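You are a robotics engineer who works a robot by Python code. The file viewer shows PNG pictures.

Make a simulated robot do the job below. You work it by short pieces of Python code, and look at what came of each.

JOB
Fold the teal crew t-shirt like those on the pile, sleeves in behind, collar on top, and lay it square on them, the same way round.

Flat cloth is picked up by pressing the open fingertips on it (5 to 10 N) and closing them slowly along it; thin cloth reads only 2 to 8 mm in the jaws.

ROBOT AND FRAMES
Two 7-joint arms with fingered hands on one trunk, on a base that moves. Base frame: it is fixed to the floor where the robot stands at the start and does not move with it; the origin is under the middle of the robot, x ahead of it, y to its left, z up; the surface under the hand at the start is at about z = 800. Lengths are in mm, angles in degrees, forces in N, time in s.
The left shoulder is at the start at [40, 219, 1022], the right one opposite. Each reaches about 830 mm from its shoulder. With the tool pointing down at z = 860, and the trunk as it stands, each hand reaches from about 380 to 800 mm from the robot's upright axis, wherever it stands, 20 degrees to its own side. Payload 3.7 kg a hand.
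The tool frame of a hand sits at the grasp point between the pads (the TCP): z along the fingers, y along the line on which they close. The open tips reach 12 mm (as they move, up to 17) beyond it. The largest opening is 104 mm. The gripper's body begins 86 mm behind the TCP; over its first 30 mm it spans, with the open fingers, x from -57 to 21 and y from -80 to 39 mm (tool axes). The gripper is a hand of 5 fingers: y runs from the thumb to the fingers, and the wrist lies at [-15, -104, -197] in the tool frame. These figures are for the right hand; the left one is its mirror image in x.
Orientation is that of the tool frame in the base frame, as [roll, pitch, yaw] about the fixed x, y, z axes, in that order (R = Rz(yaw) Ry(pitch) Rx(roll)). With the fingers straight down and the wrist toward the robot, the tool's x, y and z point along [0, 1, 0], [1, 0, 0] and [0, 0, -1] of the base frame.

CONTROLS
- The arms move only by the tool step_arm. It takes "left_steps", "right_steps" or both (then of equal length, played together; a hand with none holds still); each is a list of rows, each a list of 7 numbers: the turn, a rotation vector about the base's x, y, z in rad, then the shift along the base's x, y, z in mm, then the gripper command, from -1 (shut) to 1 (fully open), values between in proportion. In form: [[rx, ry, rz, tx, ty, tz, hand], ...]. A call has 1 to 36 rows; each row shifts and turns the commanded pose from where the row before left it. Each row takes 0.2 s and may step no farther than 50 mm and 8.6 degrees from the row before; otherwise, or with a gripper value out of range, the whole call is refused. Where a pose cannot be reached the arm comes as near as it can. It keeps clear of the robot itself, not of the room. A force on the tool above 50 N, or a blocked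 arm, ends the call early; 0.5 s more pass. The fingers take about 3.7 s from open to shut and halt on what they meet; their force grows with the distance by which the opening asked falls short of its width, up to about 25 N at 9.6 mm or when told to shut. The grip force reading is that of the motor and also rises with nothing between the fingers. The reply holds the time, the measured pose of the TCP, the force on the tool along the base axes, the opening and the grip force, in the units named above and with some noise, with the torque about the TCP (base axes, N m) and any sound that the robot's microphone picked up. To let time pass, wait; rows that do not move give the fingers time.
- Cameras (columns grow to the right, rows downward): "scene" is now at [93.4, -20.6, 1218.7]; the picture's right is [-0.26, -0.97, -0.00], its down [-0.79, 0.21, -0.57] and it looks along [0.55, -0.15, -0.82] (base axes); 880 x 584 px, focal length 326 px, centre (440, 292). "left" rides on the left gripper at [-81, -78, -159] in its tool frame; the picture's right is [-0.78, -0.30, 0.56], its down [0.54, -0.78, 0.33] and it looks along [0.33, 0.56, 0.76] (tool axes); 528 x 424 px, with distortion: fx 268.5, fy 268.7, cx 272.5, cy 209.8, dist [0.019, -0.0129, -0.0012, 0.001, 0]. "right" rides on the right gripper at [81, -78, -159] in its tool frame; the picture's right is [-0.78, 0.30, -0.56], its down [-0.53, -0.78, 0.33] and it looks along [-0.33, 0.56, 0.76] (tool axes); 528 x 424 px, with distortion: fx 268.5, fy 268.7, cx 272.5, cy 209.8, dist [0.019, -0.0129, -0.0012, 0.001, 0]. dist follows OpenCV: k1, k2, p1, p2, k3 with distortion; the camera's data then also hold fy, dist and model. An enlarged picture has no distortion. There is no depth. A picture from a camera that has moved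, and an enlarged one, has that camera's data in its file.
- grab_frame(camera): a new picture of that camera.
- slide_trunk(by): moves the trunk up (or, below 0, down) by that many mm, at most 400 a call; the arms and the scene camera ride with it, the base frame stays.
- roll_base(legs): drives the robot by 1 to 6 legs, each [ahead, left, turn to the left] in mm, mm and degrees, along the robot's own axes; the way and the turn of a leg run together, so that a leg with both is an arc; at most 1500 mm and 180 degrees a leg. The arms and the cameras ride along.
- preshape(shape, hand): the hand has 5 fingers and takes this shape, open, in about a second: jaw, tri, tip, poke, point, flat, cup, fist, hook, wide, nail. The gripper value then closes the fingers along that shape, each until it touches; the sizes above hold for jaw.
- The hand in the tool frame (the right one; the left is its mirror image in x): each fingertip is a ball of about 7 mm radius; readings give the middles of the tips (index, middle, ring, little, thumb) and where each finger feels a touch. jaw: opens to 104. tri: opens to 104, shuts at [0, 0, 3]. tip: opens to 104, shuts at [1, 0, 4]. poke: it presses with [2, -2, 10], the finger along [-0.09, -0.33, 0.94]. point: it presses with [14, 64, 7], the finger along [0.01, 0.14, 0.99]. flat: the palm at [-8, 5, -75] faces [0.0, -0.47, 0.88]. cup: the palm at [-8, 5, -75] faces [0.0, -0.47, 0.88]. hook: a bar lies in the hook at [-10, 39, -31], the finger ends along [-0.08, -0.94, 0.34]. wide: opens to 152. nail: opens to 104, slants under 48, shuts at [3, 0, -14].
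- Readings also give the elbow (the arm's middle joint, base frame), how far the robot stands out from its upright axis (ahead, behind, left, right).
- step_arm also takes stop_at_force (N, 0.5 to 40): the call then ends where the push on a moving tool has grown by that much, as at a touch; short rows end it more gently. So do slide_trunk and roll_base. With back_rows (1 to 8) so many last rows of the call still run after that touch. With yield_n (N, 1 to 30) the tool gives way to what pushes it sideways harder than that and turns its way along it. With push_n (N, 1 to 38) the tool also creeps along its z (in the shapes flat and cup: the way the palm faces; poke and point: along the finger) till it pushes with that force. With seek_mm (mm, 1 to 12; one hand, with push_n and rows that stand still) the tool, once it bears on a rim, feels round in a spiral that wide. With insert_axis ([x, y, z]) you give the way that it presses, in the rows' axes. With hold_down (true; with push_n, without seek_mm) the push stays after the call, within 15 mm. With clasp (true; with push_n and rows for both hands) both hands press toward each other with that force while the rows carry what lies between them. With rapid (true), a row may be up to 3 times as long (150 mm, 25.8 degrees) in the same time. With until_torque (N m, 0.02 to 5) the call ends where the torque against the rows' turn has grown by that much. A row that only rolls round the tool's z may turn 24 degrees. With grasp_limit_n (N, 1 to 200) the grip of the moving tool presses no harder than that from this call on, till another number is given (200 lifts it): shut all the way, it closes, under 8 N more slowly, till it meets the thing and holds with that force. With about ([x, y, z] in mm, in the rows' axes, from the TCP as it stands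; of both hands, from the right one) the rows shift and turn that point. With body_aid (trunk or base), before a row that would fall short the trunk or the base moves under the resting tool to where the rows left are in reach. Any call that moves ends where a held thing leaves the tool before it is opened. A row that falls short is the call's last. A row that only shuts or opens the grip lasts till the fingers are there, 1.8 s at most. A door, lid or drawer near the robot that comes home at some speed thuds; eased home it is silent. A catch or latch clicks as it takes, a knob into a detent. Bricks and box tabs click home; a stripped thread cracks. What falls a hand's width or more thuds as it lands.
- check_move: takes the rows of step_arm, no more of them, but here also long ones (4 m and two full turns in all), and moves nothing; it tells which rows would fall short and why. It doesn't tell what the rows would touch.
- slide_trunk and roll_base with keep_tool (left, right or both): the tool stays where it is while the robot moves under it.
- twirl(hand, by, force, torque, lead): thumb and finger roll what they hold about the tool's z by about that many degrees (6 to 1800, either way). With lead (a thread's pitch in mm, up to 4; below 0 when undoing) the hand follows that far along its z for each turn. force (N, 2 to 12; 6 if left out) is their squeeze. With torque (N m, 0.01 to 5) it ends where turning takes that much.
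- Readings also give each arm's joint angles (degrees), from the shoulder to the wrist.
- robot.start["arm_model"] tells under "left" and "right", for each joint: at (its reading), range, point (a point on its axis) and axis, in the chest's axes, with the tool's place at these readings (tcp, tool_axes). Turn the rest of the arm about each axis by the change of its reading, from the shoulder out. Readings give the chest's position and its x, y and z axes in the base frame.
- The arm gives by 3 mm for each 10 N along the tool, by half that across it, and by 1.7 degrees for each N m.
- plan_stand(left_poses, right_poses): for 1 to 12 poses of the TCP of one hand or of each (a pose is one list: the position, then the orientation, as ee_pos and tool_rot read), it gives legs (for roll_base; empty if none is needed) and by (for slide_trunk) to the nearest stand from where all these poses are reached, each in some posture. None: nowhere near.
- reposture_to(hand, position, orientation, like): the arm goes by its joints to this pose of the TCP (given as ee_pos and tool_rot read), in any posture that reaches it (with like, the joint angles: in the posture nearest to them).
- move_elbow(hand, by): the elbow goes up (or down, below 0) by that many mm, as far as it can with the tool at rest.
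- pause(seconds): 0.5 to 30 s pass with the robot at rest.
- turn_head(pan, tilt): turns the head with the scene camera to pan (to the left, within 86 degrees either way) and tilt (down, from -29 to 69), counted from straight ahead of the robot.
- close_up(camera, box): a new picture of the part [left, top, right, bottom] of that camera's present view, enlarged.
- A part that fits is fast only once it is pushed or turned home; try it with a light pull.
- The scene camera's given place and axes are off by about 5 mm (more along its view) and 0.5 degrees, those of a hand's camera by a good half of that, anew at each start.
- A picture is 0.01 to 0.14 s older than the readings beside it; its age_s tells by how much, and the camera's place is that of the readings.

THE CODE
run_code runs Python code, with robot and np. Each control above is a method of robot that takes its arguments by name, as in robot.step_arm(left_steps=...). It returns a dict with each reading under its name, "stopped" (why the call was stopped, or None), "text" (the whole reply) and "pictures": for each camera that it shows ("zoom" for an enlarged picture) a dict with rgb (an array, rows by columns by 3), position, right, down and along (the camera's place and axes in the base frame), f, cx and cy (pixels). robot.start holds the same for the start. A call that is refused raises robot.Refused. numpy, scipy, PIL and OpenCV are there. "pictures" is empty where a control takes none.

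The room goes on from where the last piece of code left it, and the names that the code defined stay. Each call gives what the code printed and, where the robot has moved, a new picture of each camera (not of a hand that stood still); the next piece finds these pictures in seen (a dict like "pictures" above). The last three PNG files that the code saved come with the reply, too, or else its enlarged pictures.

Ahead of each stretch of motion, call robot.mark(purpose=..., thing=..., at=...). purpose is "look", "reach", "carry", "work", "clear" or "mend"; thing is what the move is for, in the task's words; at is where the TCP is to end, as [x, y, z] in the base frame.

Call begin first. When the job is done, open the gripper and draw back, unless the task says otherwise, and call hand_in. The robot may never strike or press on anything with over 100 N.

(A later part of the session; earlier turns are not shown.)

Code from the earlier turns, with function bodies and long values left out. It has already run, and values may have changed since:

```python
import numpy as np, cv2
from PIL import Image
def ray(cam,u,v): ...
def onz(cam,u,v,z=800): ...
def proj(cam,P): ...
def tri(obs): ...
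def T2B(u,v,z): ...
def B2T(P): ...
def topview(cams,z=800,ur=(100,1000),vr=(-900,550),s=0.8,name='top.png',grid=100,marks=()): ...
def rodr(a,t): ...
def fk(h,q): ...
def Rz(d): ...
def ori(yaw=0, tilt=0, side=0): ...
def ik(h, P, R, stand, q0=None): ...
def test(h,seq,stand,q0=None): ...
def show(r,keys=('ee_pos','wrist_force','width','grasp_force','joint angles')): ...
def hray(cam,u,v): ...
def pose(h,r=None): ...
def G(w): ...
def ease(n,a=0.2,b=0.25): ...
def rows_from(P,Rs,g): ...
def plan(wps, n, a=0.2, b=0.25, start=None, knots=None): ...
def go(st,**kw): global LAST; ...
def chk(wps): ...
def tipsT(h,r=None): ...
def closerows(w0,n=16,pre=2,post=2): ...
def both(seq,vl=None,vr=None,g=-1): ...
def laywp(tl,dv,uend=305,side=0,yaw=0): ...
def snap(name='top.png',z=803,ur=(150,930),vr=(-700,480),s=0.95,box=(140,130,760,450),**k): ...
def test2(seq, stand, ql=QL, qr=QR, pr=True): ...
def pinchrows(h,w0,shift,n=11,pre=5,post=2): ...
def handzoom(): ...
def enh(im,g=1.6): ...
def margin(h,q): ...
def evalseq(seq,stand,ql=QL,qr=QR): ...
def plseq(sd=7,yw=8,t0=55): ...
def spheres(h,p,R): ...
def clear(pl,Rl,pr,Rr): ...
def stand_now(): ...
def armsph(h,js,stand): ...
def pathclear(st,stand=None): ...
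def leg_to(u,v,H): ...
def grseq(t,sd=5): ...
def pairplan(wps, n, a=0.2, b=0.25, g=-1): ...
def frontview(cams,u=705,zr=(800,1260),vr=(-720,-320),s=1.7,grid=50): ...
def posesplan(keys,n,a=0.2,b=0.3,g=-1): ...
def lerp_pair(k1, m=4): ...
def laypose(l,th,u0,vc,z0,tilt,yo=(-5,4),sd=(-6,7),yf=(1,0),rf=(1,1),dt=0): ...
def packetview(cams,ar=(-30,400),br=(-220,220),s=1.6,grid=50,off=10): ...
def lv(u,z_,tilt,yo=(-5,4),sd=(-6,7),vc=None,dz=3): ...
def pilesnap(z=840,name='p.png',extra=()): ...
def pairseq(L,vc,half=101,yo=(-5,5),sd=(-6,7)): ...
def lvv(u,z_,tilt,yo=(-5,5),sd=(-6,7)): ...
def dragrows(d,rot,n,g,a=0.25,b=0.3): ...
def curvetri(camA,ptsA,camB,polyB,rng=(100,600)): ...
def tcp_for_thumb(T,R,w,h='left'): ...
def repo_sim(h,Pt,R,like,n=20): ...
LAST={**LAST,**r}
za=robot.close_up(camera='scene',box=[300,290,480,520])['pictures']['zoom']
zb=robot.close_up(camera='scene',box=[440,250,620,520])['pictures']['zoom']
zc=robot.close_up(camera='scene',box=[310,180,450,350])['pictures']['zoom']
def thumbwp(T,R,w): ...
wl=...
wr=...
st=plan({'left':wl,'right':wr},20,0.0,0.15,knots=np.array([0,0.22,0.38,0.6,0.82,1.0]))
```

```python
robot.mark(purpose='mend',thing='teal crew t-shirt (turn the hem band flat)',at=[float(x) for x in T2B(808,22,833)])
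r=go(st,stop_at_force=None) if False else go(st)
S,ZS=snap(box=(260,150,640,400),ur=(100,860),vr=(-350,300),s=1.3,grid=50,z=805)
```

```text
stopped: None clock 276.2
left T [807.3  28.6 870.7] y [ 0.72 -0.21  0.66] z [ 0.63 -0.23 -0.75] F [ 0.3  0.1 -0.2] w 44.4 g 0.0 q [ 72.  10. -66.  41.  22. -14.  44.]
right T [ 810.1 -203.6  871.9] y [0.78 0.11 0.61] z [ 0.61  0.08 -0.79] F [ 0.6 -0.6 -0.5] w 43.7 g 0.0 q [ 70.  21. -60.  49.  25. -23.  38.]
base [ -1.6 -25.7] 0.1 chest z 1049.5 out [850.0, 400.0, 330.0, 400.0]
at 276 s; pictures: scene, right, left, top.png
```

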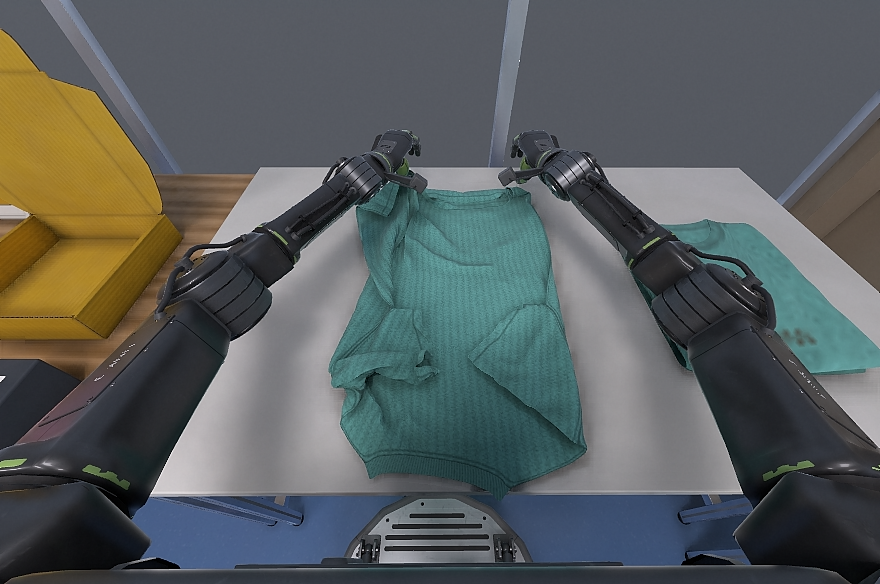

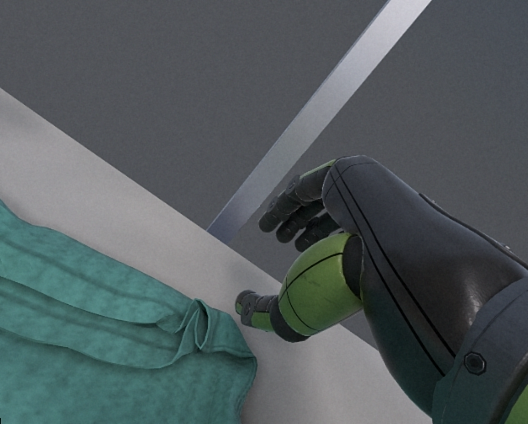

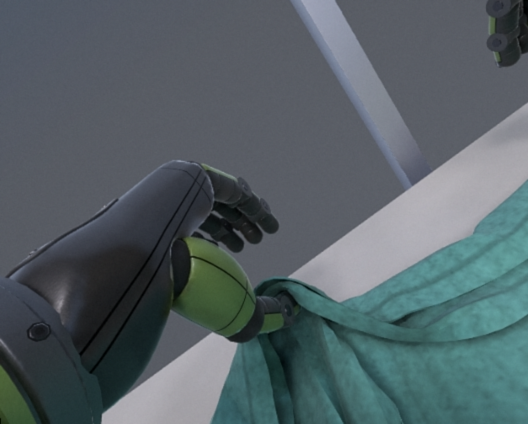

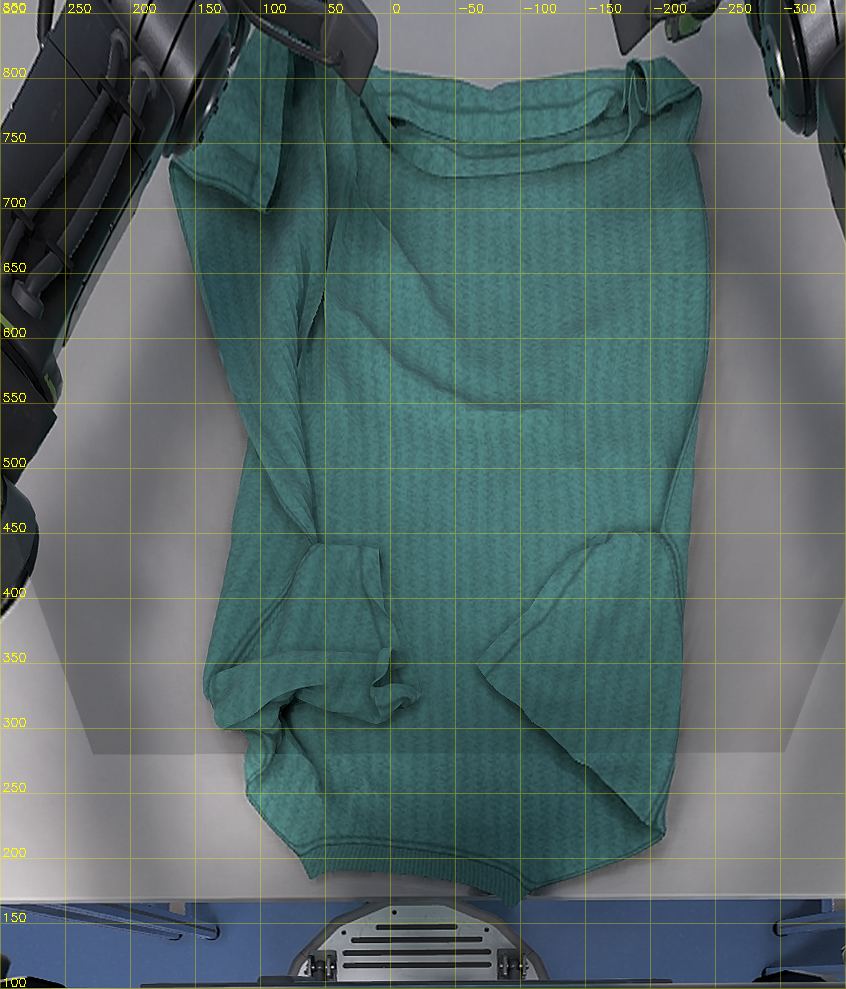

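```python
zr=robot.close_up(camera='right',box=[130,270,290,400])['pictures']['zoom']
zs=robot.close_up(camera='scene',box=[470,175,550,228])['pictures']['zoom']
zs2=robot.close_up(camera='scene',box=[345,175,445,242])['pictures']['zoom']
Image.fromarray(enh(zr['rgb'],1.4)).resize((1056,850),Image.BICUBIC).save('a.png');Image.fromarray(enh(zs['rgb'],1.4)).save('b.png');Image.fromarray(enh(zs2['rgb'],1.4)).save('c.png')
```

```text
at 276 s; pictures: a.png, b.png, c.png
```

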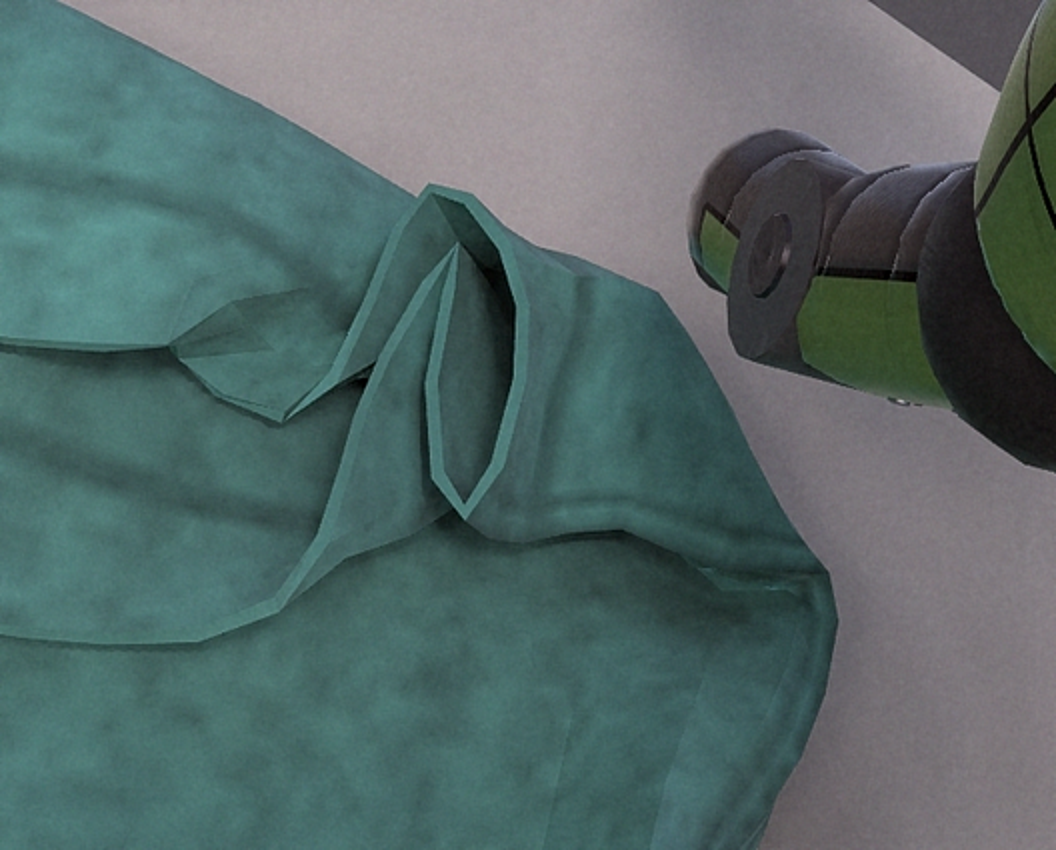

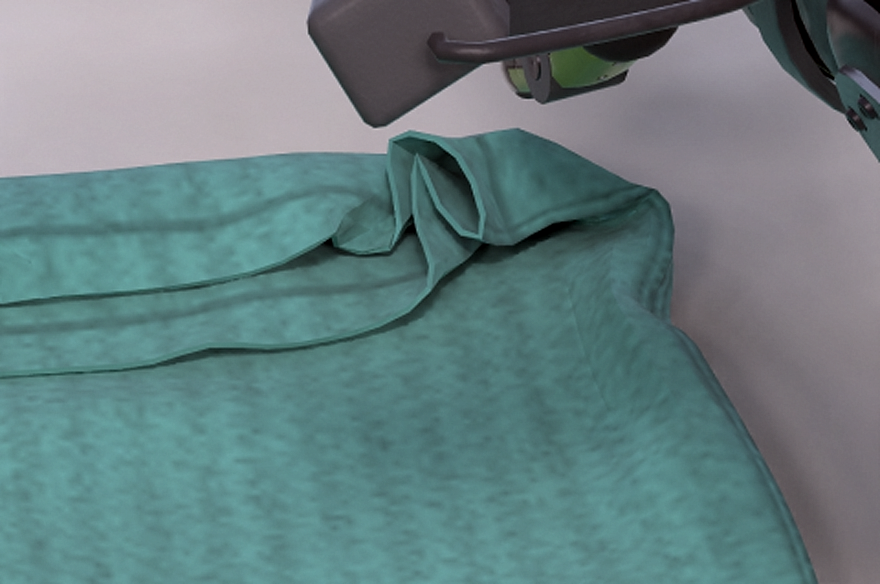

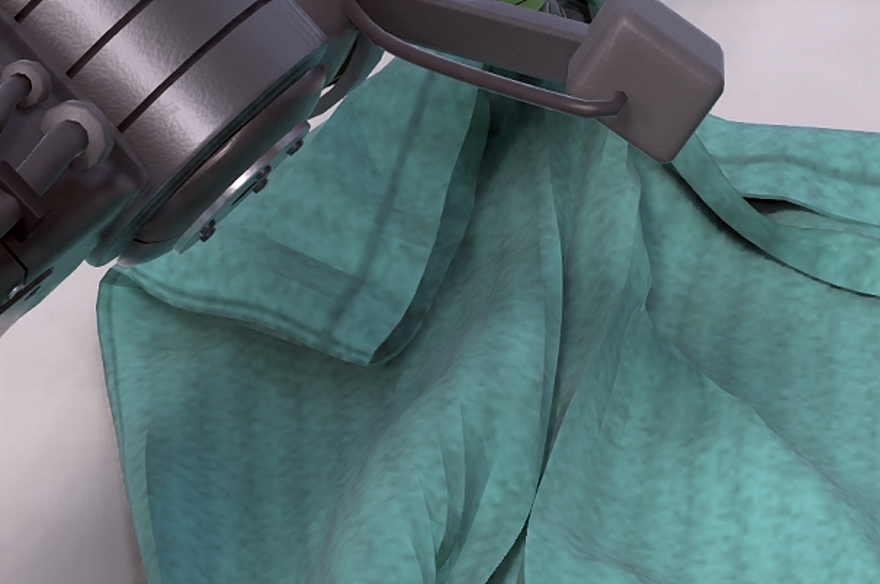

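```python
for a,b in (((466,515),(482,237)),((435,188),(408,133)),((283,420),(390,250)),((830,575),(657,189)),((660,292),(520,129)),((200,640),(340,340))):
    P,e=tri([(zr,a[0]/2,a[1]/2),(zs,*b)]);print(B2T(P).round(1),np.round(e).ravel())
print('left corner',[B2T(onz(zs2,372,363,zz)).round(0) for zz in (808,820)],B2T(onz(zs2,105,268,808)).round(0))
ql=LAST['left_joint angles'];qr=LAST['right_joint angles']
seq=[((715,105,815,0,0,-3),(785,-200,816,20,3,3)),((830,200,860,0,35,0),(835,-265,860,0,35,0)),((820,100,915,-10,35,0),(820,-160,915,10,35,0)),((805,-10,824,-20,30,0),(805,-45,824,20,30,0))]
for bu in (0,20,35):
    for cz in (1049,1020): print(bu,cz,evalseq(seq,(bu,-26,0,cz),ql,qr))
```

```text
[ 787.1 -201.5  797. ] [-5. -1.  5. -2.]
[ 827.  -187.4  797.5] [ 5.  5. -8. -2.]
[ 794.7 -182.4  788.1] [ 0.  0. -0. -0.]
[ 789.7 -238.6  809.7] [-12.   5.   9. -11.]
[ 833.2 -217.8  795.9] [-9.  1.  9. -7.]
[ 775.8 -178.4  778.3] [-34. -18.  35.  -2.]
left corner [array([693.,  94., 808.]), array([677.,  91., 820.])] [733. 168. 808.]
0 1049 0(j4 46)/36(5,j4)  0(j4 30)/0(21,j4)  0(j4 37)/0(33,j2)  5(j4 8)/4(6,j4)
0 1020 0(j4 47)/35(5,j4)  0(j4 33)/0(25,j4)  0(j4 38)/0(33,j2)  1(j4 10)/0(11,j4)
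20 1049 0(j4 56)/17(5,j4)  0(j4 44)/0(37,j2)  0(j4 49)/0(33,j2)  0(j4 32)/0(21,j2)
20 1020 0(j4 57)/16(5,j4)  0(j4 47)/0(38,j2)  0(j4 50)/0(33,j2)  0(j4 36)/0(22,j2)
35 1049 0(j4 63)/3(6,j4)  0(j4 52)/0(34,j2)  0(j4 57)/0(30,j2)  0(j4 43)/0(20,j2)
35 1020 0(j4 63)/1(7,j4)  0(j4 54)/0(36,j2)  0(j4 57)/0(31,j2)  0(j4 45)/0(21,j2)
at 276 s; pictures: none, as the robot has not moved
```

```python
wl=[thumbwp((776,42,824),ori(-17,40,-2),44),thumbwp((735,54,830),ori(-16,32,-2),42),(680,100,866,ori(-20,8,-3),G(36))]
wr=[(795,-203,870,ori(10,30,1),G(42)),(775,-203,866,ori(12,20,2),G(38)),(752,-203,858,ori(15,8,3),G(34))]
st=plan({'left':wl,'right':wr},11,0.2,0.3)
print(pathclear(st)[::3]);print(robot.check_move(**st)['text'].split('fingertips')[0])
robot.mark(purpose='mend',thing='teal crew t-shirt (hem corners)',at=[float(x) for x in T2B(705,105,816)])
r=go(st)
r=robot.roll_base(legs=[leg_to(30,-26,0)]);LAST={**LAST,**r};show(LAST)
S,ZS=snap(box=(260,150,640,400),ur=(130,890),vr=(-350,300),s=1.3,grid=50,z=805)
```

```text
[(98, 0, 0), (122, 0, 0), (149, 0, 0), (178, 0, 0)]
every row is in reach
left 
stopped: None clock 279.0
left T [679.3 101.2 866.2] y [ 0.93 -0.34  0.14] z [ 0.11 -0.1  -0.99] F [ 0.5 -0.1  0.1] w 36.3 g 0.1 q [ 81.  30. -74.  70.  66. -54.  23.]
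right T [ 751.9 -202.1  857.8] y [0.96 0.25 0.14] z [ 0.12  0.09 -0.99] F [ 0.1 -0.4 -0.2] w 34.7 g 0.0 q [ 81.  19. -65.  40.  67. -52.   4.]
base [ -1.6 -25.7] 0.1 chest z 1049.5 out [810.0, 400.0, 440.0, 380.0]
stopped: None clock 280.5
left T [711.6 100.5 865.7] y [ 0.93 -0.34  0.14] z [ 0.11 -0.1  -0.99] F [0.7 0.1 0.1] w 36.3 g 0.1 q [ 81.  30. -74.  70.  66. -54.  23.]
right T [ 784.4 -202.4  859. ] y [0.96 0.24 0.14] z [ 0.12  0.09 -0.99] F [-0.1 -0.3  0. ] w 33.6 g 0.1 q [ 81.  19. -65.  40.  67. -52.   4.]
base [ 35.2 -21.3] -0.2 chest z 1049.6 out [810.0, 400.0, 440.0, 380.0]
at 280 s; pictures: scene, right, left, top.png
```

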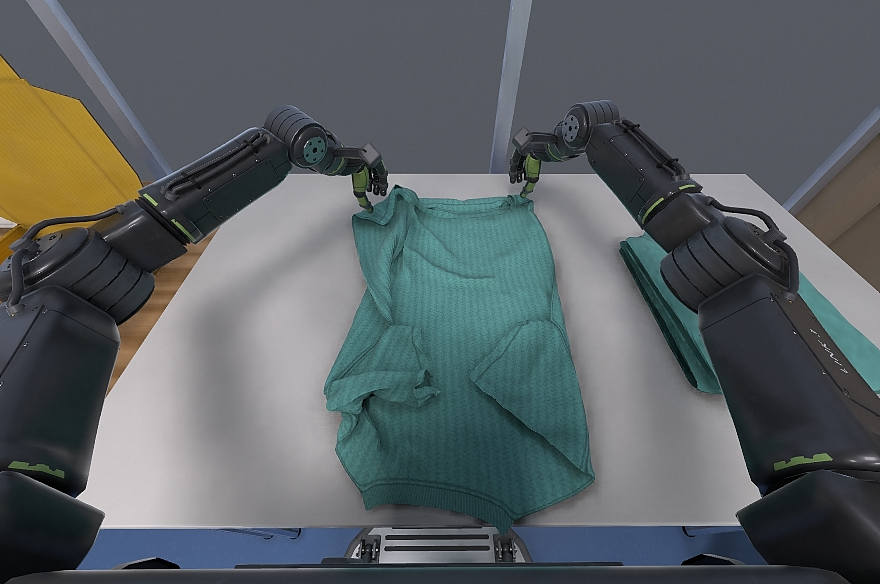

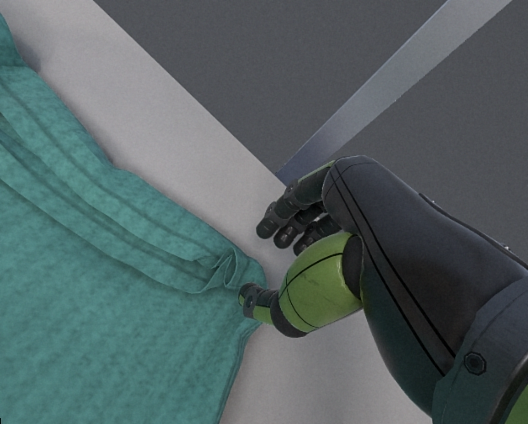

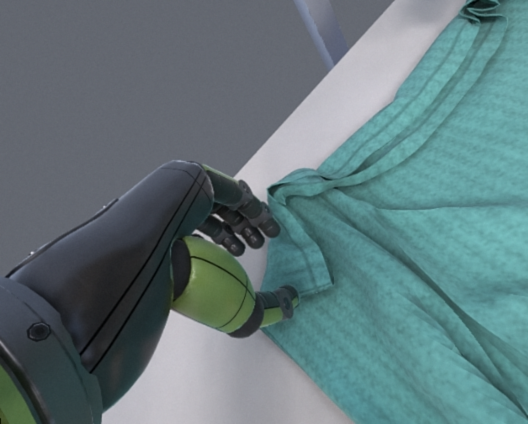

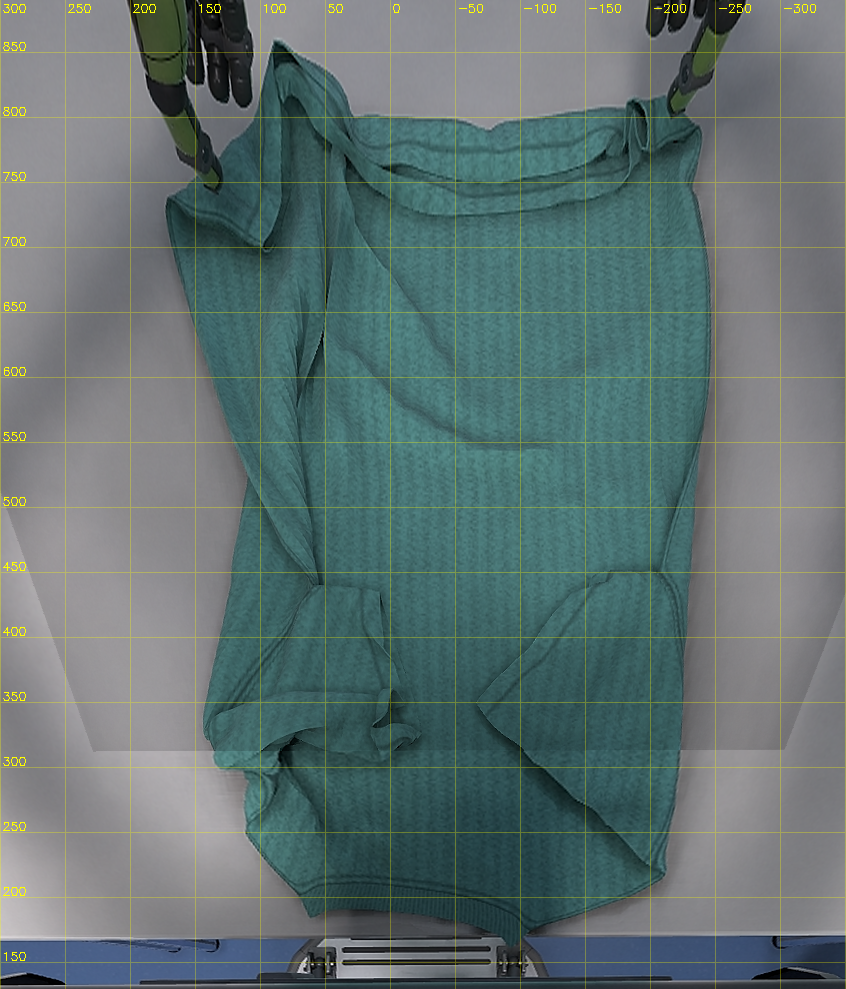

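```python
zl=robot.close_up(camera='left',box=[240,160,420,305])['pictures']['zoom']
zr=robot.close_up(camera='right',box=[160,215,290,320])['pictures']['zoom']
zs=robot.close_up(camera='scene',box=[340,170,560,260])['pictures']['zoom']
Image.fromarray(enh(np.hstack([zl['rgb'],zr['rgb']]),1.4)).save('a.png');Image.fromarray(enh(zs['rgb'],1.4)).save('b.png')
mk=[tuple(t[:2]) for h in ('left','right') for t in tipsT(h)]
a=topview([seen['left']],z=810,ur=(660,840),vr=(20,200),s=3,name=None,grid=20,marks=mk)
b=topview([seen['right']],z=810,ur=(690,870),vr=(-290,-110),s=3,name=None,grid=20,marks=mk)
Image.fromarray(enh(np.hstack([a,b]),1.3)).save('top.png')
```

```text
at 280 s; pictures: a.png, b.png, top.png
```

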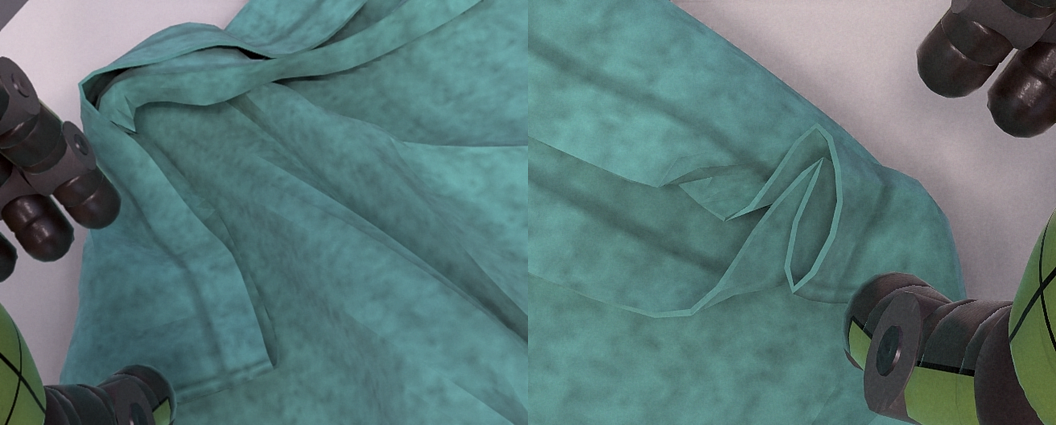

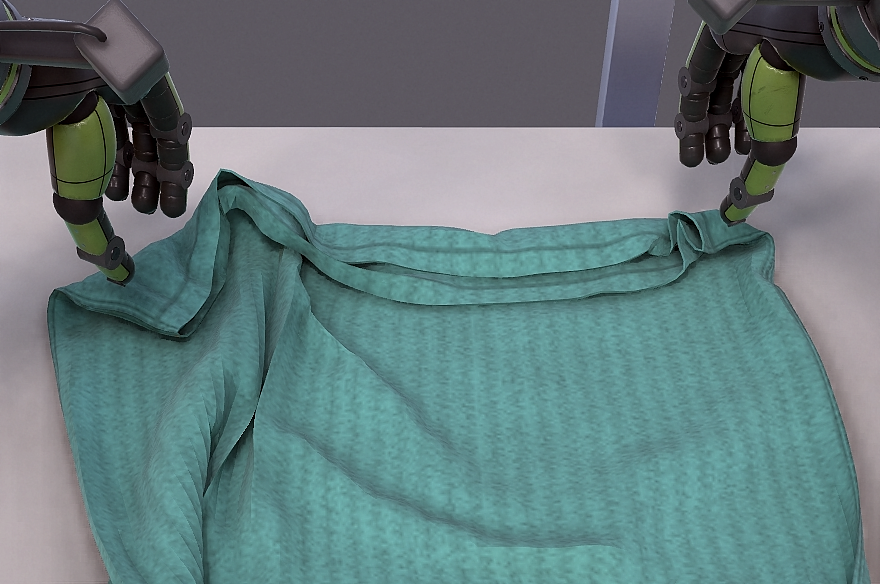

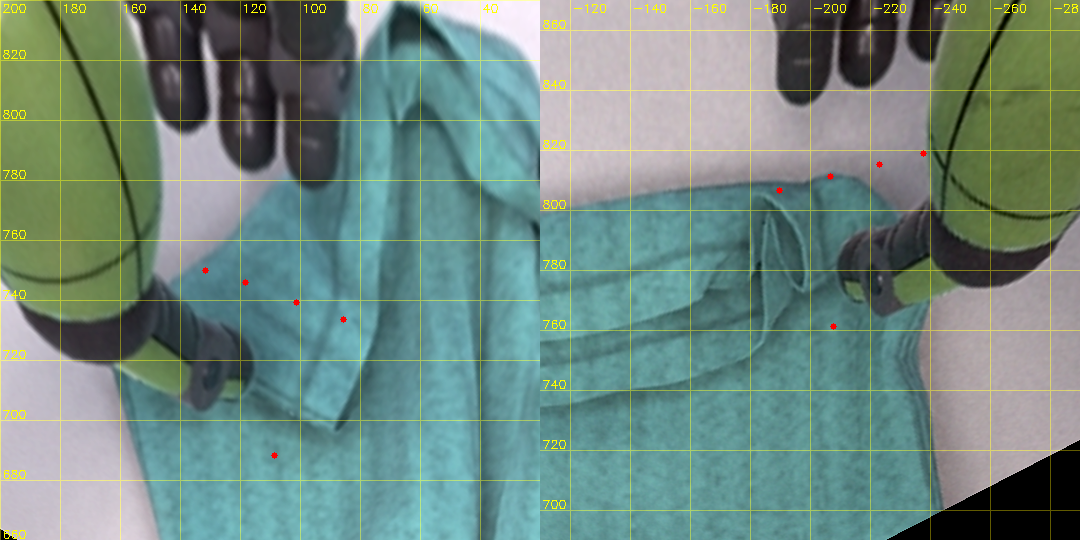

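```python
for c,a,b in ((zl,(271,370),(180,336)),(zl,(82,84),(221,171)),(zl,(230,252),(213,273)),(zr,(265,292),(700,252)),(zr,(290,126),(677,212)),(zr,(197,219),(668,254)),(zr,(390,182),(718,210))):
    P,e=tri([(c,*a),(zs,*b)]);print(B2T(P).round(1),np.round(e).ravel())
print(B2T(zr['position']).round(),B2T(zs['position']).round())
```

```text
[698.   93.5 804.3] [-6.  9.  5. -1.]
[772.3  71.3 861.4] [ 0. 17.  7. -6.]
[716.5  75.5 831.9] [-3.  6.  3. -1.]
[ 776.8 -198.1  802.2] [-6. -6.  3.  0.]
[ 804.3 -183.3  811.2] [ 5.  8. -3. -1.]
[ 781.7 -179.5  797.4] [-1. -1.  0.  0.]
[ 816.1 -210.6  804.4] [ 5.  6. -3. -0.]
[ 669. -157. 1010.] [ 137.  -24. 1254.]
at 280 s; pictures: none, as the robot has not moved
```

```python
Rl=ori(-22,0,-4);Rr=ori(68,0,-22)
st=plan({'left':[(728,98,858,ori(-21,3,-4),G(28)),(731,96,840,Rl,G(27))],'right':[(782,-196,856,ori(50,3,-14),G(33)),(782,-192,836,Rr,G(32))]},10,0.25,0.3)
print(pathclear(st)[::3]);print(robot.check_move(**st)['text'].split('fingertips')[0])
r=go(st)
zl=robot.close_up(camera='left',box=[210,185,390,330])['pictures']['zoom']
zr=robot.close_up(camera='right',box=[160,200,340,345])['pictures']['zoom']
Image.fromarray(enh(np.hstack([zl['rgb'],zr['rgb']]),1.4)).save('a.png')
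mk=[tuple(t[:2]) for h in ('left','right') for t in tipsT(h)]
Lc=robot.grab_frame(camera='left')['pictures']['left'];Rc=robot.grab_frame(camera='right')['pictures']['right']
a=topview([Lc],z=810,ur=(660,840),vr=(20,200),s=3,name=None,grid=20,marks=mk)
b=topview([Rc],z=810,ur=(690,870),vr=(-290,-110),s=3,name=None,grid=20,marks=mk)
Image.fromarray(enh(np.hstack([a,b]),1.3)).save('top.png')
```

```text
[(182, 0, 0), (185, 0, 0), (206, 0, 0), (197, 7, 7)]
every row is in reach
left 
stopped: None clock 282.9
left T [731.5  96.1 839.8] y [ 0.93 -0.38  0.  ] z [-0.02 -0.07 -1.  ] F [ 0.4 -0.1 -0.3] w 26.9 g 0.0 q [ 82.  20. -73.  50.  74. -58.   8.]
right T [ 782.1 -191.5  836. ] y [ 0.38  0.93 -0.  ] z [ 0.35 -0.14 -0.93] F [ 0.4 -0.1 -0.3] w 32.0 g 0.1 q [ 86.   5. -53.   7.  84. -59. -83.]
base [ 35.2 -21.3] -0.2 chest z 1049.6 out [800.0, 400.0, 380.0, 310.0]
at 283 s; pictures: scene, right, left, a.png, top.png
```

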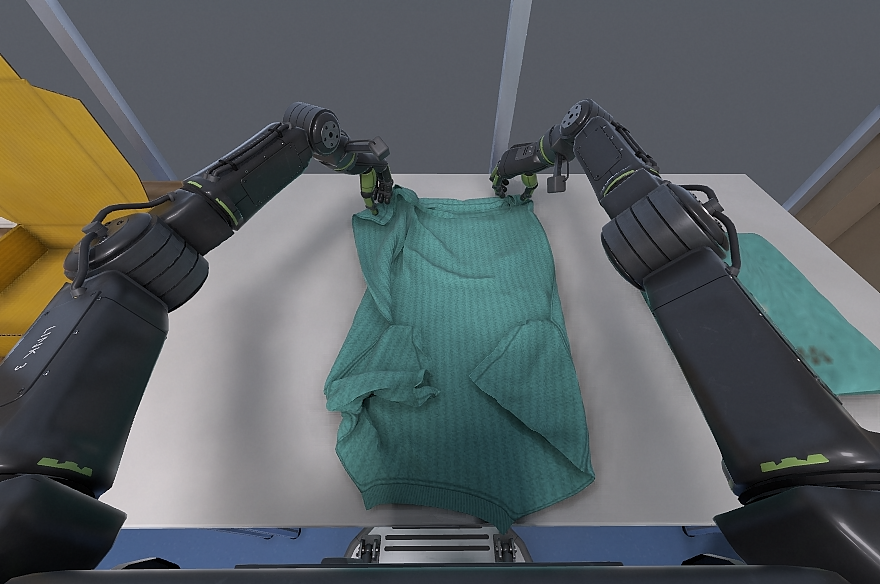

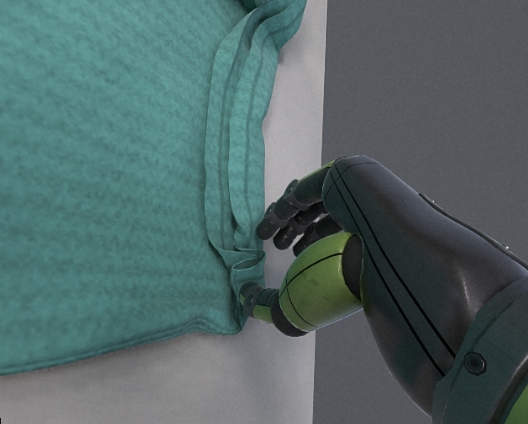

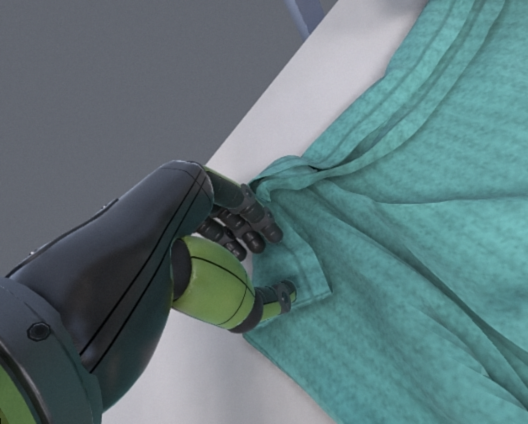

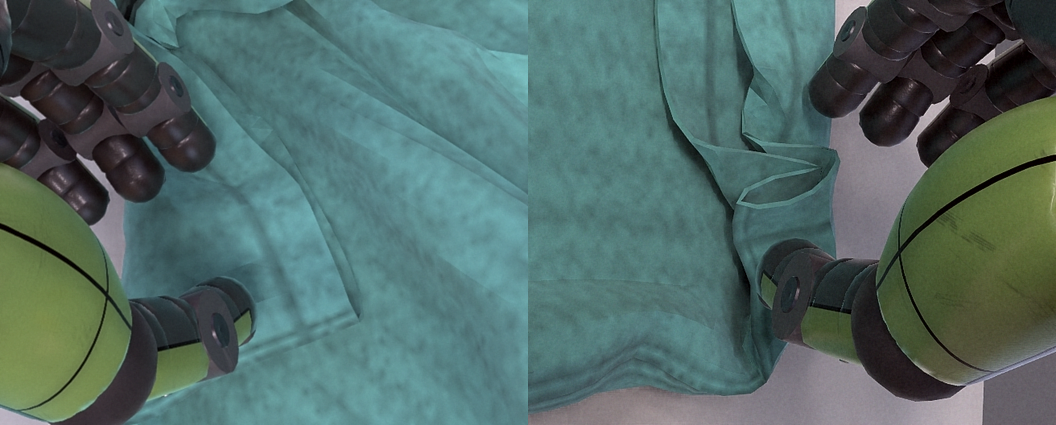

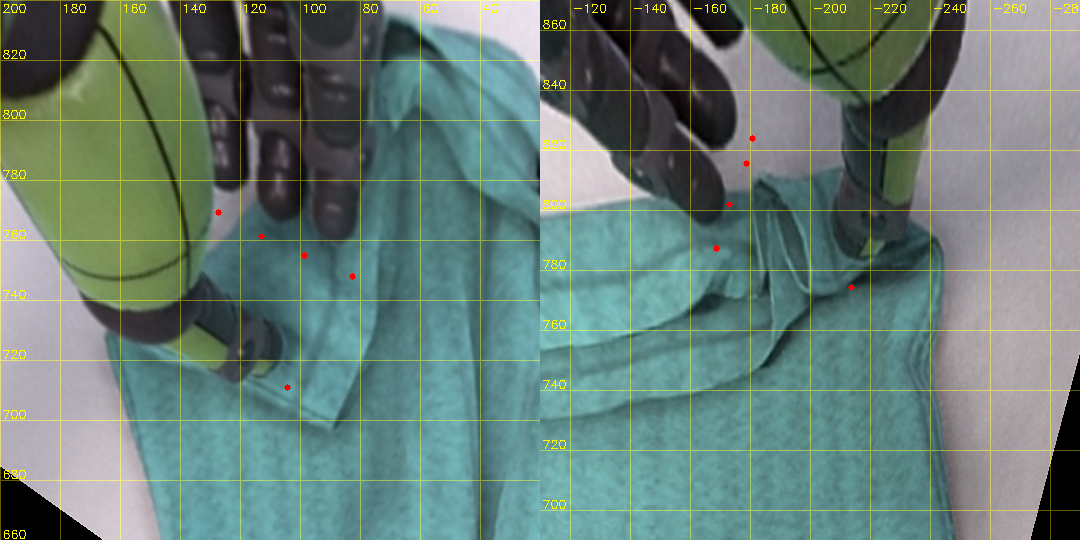

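```python
Rr=ori(62,0,-29)
st=plan({'left':[(730,96,822,Rl,G(27))],'right':[(783,-192,821,Rr,G(32))]},3,0.2,0.4)
print(robot.check_move(**st)['text'].split('fingertips')[0])
r=go(st)
r=go({'left_steps':pinchrows('left',27,0,n=8,pre=4,post=2),'right_steps':pinchrows('right',32,0,n=8,pre=4,post=2)},push_n=3.5)
pl=B2T(pose('left')[0]);pr=B2T(pose('right')[0])
st=plan({'left':[(pl[0],pl[1]+10,pl[2]+36,ori(-22,3,-4),-1)],'right':[(pr[0]-12,pr[1]-6,pr[2]+36,ori(56,3,-25),-1)]},4,0.3,0.3)
r=go(st)
zl=robot.close_up(camera='left',box=[210,195,390,340])['pictures']['zoom']
zr=robot.close_up(camera='right',box=[160,200,340,345])['pictures']['zoom']
Image.fromarray(enh(np.hstack([zl['rgb'],zr['rgb']]),1.4)).save('a.png')
zs=robot.close_up(camera='scene',box=[330,160,570,280])['pictures']['zoom'];Image.fromarray(enh(zs['rgb'],1.4)).save('b.png')
```

```text
every row is in reach
left 
stopped: None clock 284.2
left T [729.3  95.3 822.4] y [ 0.93 -0.38  0.  ] z [-0.03 -0.06 -1.  ] F [0.8 0.2 0.1] w 26.2 g 0.0 q [ 80.  20. -73.  50.  73. -57.   8.]
right T [ 782.4 -192.3  820.5] y [ 0.46  0.89 -0.  ] z [ 0.43 -0.23 -0.87] F [ 0.4  0.  -0.1] w 32.0 g 0.0 q [ 77.  18. -64.  40.  76. -49. -57.]
base [ 35.2 -21.3] -0.2 chest z 1051.4 out [800.0, 400.0, 380.0, 380.0]
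stopped: stopped in row 14 (left hand): the held thing left the tool; the commanded pose is now the measured one clock 289.1
left T [730.   93.8 813.4] y [ 0.93 -0.38  0.  ] z [-0.02 -0.07 -1.  ] F [ 1.4 -0.   4.6] w 0.0 g 0.2 q [ 79.  19. -73.  50.  73. -56.   8.]
right T [ 785.5 -193.9  818.6] y [0.46 0.89 0.  ] z [ 0.43 -0.22 -0.87] F [-0.1  0.2  0.3] w 6.2 g 24.9 q [ 77.  17. -64.  38.  77. -49. -59.]
base [ 35.2 -21.3] -0.2 chest z 1051.3 out [790.0, 400.0, 380.0, 370.0]
stopped: None clock 290.9
left T [729.4 104.  846.9] y [ 0.93 -0.37  0.05] z [ 0.02 -0.09 -1.  ] F [ 0.5  0.1 -0.1] w 0.0 g 3.2 q [ 81.  23. -72.  56.  72. -57.  10.]
right T [ 774.3 -199.7  855.1] y [0.54 0.84 0.05] z [ 0.38 -0.19 -0.9 ] F [ 0.4  0.2 -0.3] w 3.9 g 25.0 q [ 79.  21. -63.  46.  74. -53. -47.]
base [ 35.2 -21.3] -0.2 chest z 1051.2 out [780.0, 400.0, 400.0, 400.0]
at 293 s; pictures: scene, right, left, a.png, b.png
```

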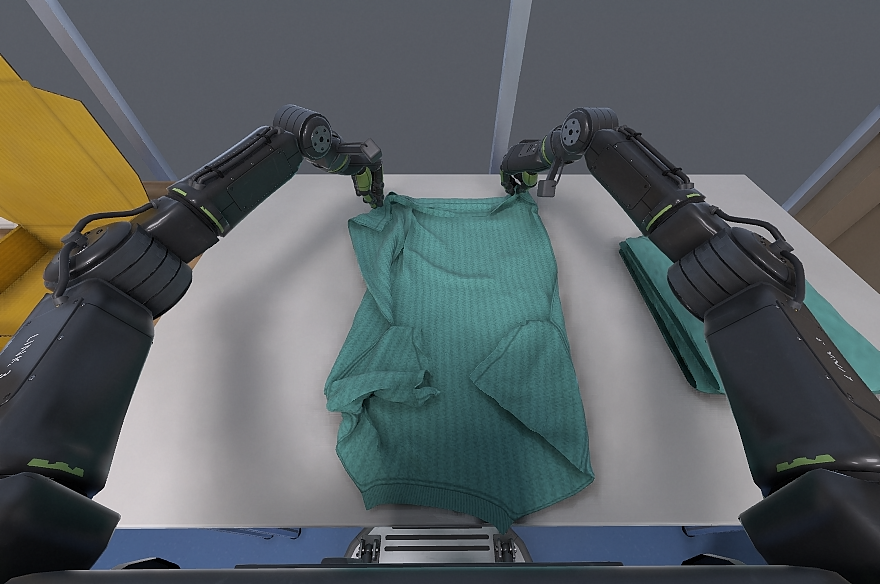

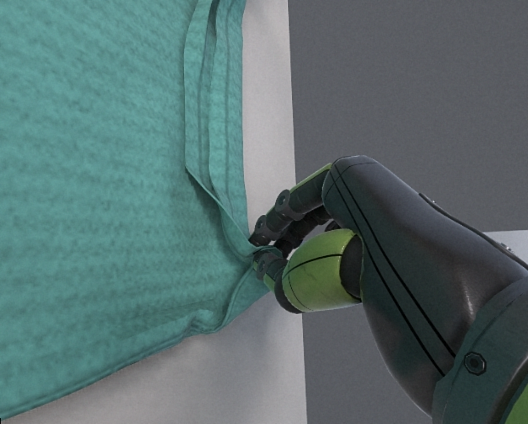

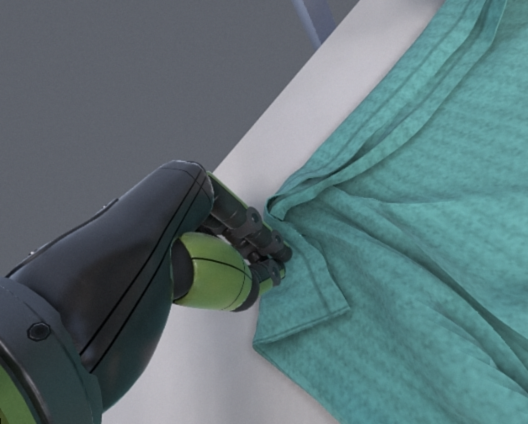

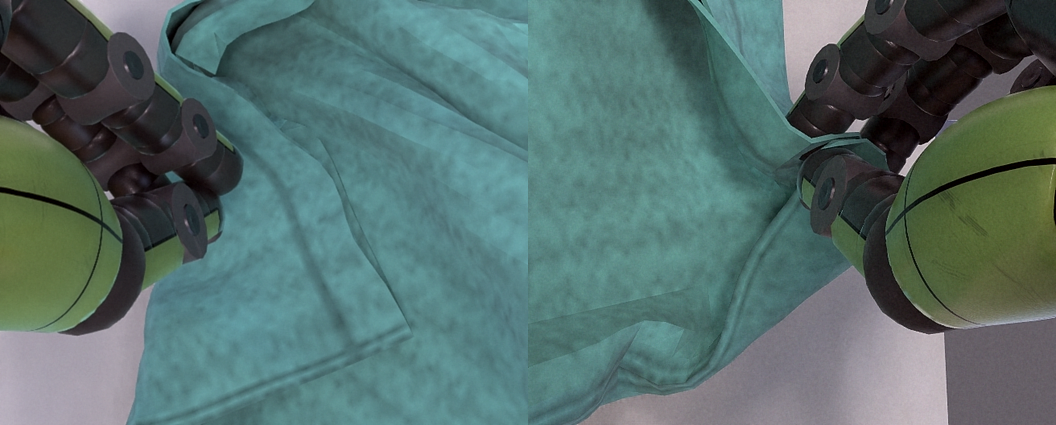

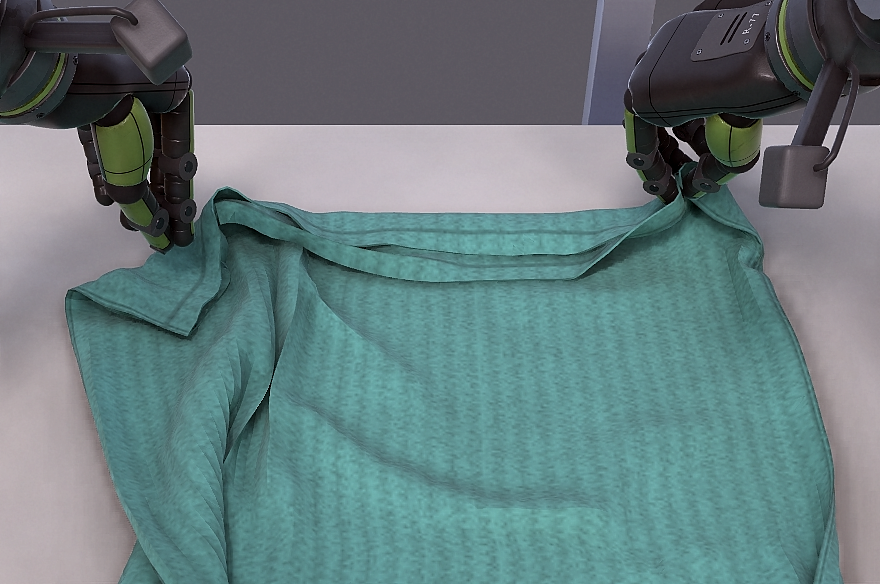

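```python
Lc=seen['left'];print(B2T(onz(zl,411,333,806)).round())
st=plan({'left':[(731,99,846,Rl,G(30)),(731,96,824,Rl,G(40))]},7,0.1,0.3,knots=np.array([0,.6,1.]))
r=go(st)
r=go({'left_steps':pinchrows('left',40,4,n=11,pre=5,post=2)},push_n=5.5)
zl=robot.close_up(camera='left',box=[210,195,390,340])['pictures']['zoom'];Image.fromarray(enh(zl['rgb'],1.4)).save('a.png')
```

```text
[682.  95. 806.]
stopped: None clock 296.2
left T [731.1  96.  825. ] y [ 0.93 -0.38  0.  ] z [-0.02 -0.06 -1.  ] F [0.3 0.1 0.5] w 38.9 g 0.1 q [ 80.  19. -72.  50.  72. -58.   8.]
right T [ 773.7 -199.8  854.7] y [0.54 0.84 0.04] z [ 0.38 -0.2  -0.9 ] F [ 0.3 -0.  -0.3] w 3.9 g 25.5 q [ 79.  21. -63.  46.  74. -53. -47.]
base [ 35.2 -21.3] -0.2 chest z 1051.2 out [780.0, 400.0, 380.0, 400.0]
stopped: None clock 301.8
left T [734.7  92.5 812.9] y [ 0.93 -0.38  0.01] z [-0.02 -0.06 -1.  ] F [-0.3 -0.7  6.7] w 6.0 g 25.1 q [ 79.  18. -72.  47.  72. -56.   6.]
right T [ 773.2 -200.1  855. ] y [0.54 0.84 0.05] z [ 0.38 -0.19 -0.9 ] F [ 0.2 -0.1 -0.2] w 3.9 g 25.0 q [ 79.  21. -63.  46.  74. -53. -47.]
base [ 35.2 -21.3] -0.2 chest z 1051.3 out [780.0, 400.0, 370.0, 400.0]
at 302 s; pictures: scene, left, a.png
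```

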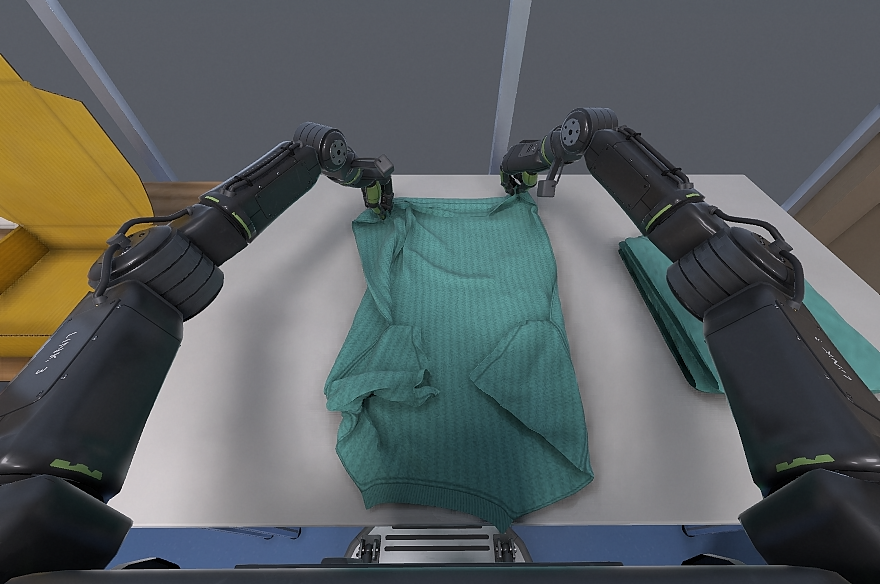

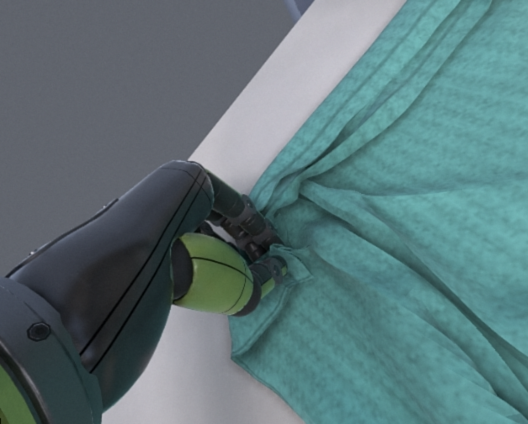

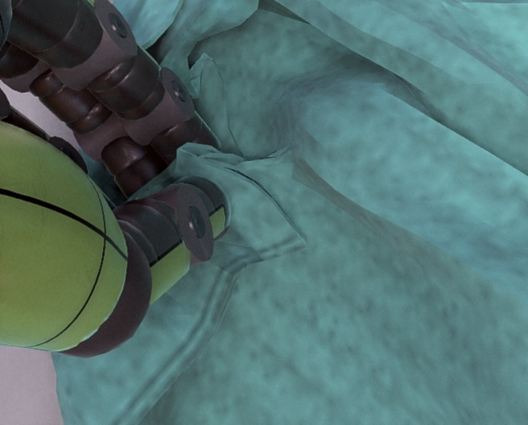

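```python
st=plan({'left':[(733,108,852,ori(-22,2,-4),-1),(738,160,905,ori(-26,6,-3),-1),(742,188,925,ori(-30,8,0),-1)],
         'right':[(768,-205,872,ori(55,3,-24),-1),(758,-218,908,ori(52,5,-20),-1),(752,-224,927,ori(50,6,-18),-1)]},9,0.25,0.35)
robot.mark(purpose='mend',thing='teal crew t-shirt (spread the hem)',at=[float(x) for x in T2B(742,188,925)])
r=go(st)
zs=robot.close_up(camera='scene',box=[280,110,620,340])['pictures']['zoom'];Image.fromarray(enh(zs['rgb'],1.3)).save('b.png')
```

```text
stopped: None clock 304.2
left T [741.6 187.  922.4] y [ 0.86 -0.5   0.14] z [ 0.12 -0.07 -0.99] F [ 0.4 -5.  -0.6] w 5.5 g 25.0 q [ 84.  29. -62.  51.  80. -62. -13.]
right T [ 752.  -221.3  927.6] y [0.61 0.78 0.11] z [ 0.31 -0.11 -0.95] F [ 0.1  4.8 -0.5] w 3.9 g 24.9 q [ 84.  27. -59.  52.  77. -62. -38.]
base [ 35.2 -21.3] -0.2 chest z 1051.3 out [760.0, 400.0, 430.0, 420.0]
at 305 s; pictures: scene, right, left, b.png
```

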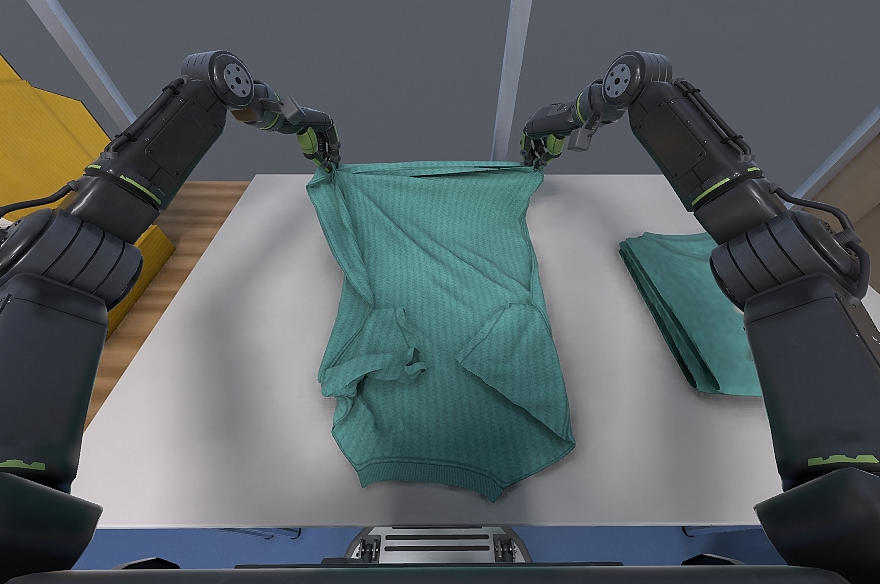

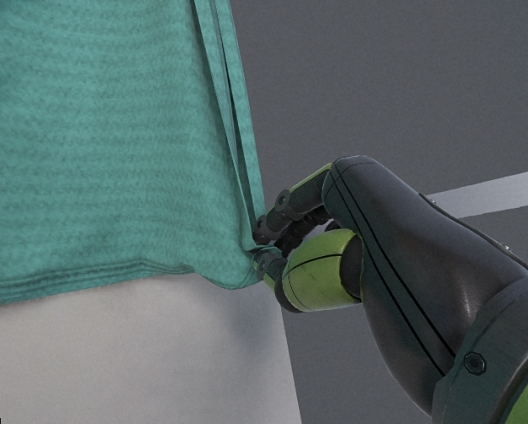

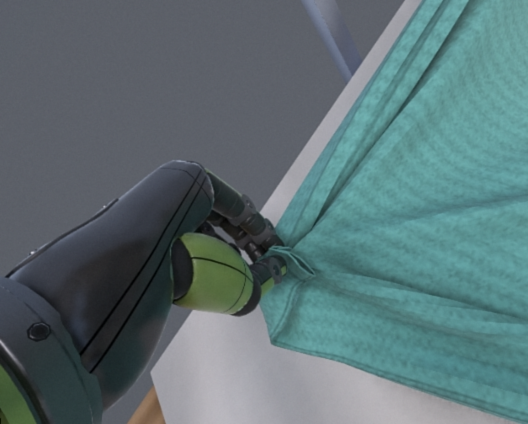

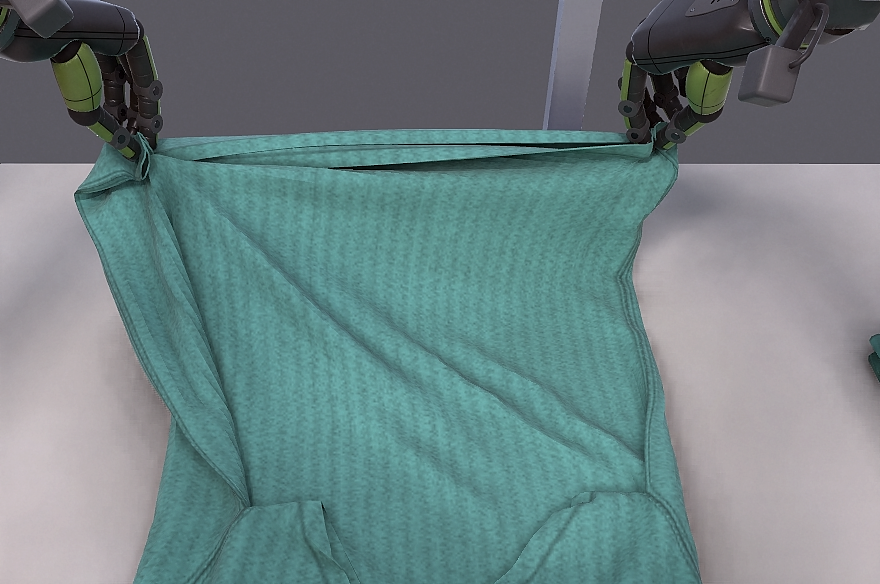

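```python
S,ZS=snap(box=(260,250,640,540),ur=(130,700),vr=(-330,280),s=1.5,grid=50,z=805)
def maxu(h,v,z_,R,stand,q0):
    lo,hi=700,1000
    for _ in range(9):
        m=(lo+hi)/2;q,e,ea,_=ik(h,T2B(m,v,z_),R,stand,q0)
        if e+3*ea<1 and q[3]>10: lo=m
        else: hi=m
    return round(lo)
for cz in (1051,1000):
    sd=(35,-21,0,cz)
    for t in (20,35,50):
        print(cz,t,'L out',maxu('left',200,825,ori(0,t,0),sd,[75,15,-65,40,30,-30,40]),'L in',maxu('left',40,825,ori(-18,t,0),sd,[75,15,-65,40,30,-30,40]),'R out',maxu('right',-225,825,ori(0,t,0),sd,[75,15,-65,40,30,-30,40]),'R in',maxu('right',-20,825,ori(18,t,0),sd,[75,15,-65,40,30,-30,40]))
zl=robot.close_up(camera='left',box=[210,195,390,365])['pictures']['zoom'];Image.fromarray(enh(zl['rgb'],1.4)).resize((1056,850),Image.BICUBIC).save('a.png')
```

```text
1051 20 L out 846 L in 826 R out 846 R in 814
1051 35 L out 871 L in 850 R out 871 R in 839
1051 50 L out 875 L in 855 R out 876 R in 843
1000 20 L out 850 L in 831 R out 851 R in 818
1000 35 L out 879 L in 859 R out 880 R in 848
1000 50 L out 888 L in 869 R out 888 R in 857
at 305 s; pictures: top.png, a.png
```

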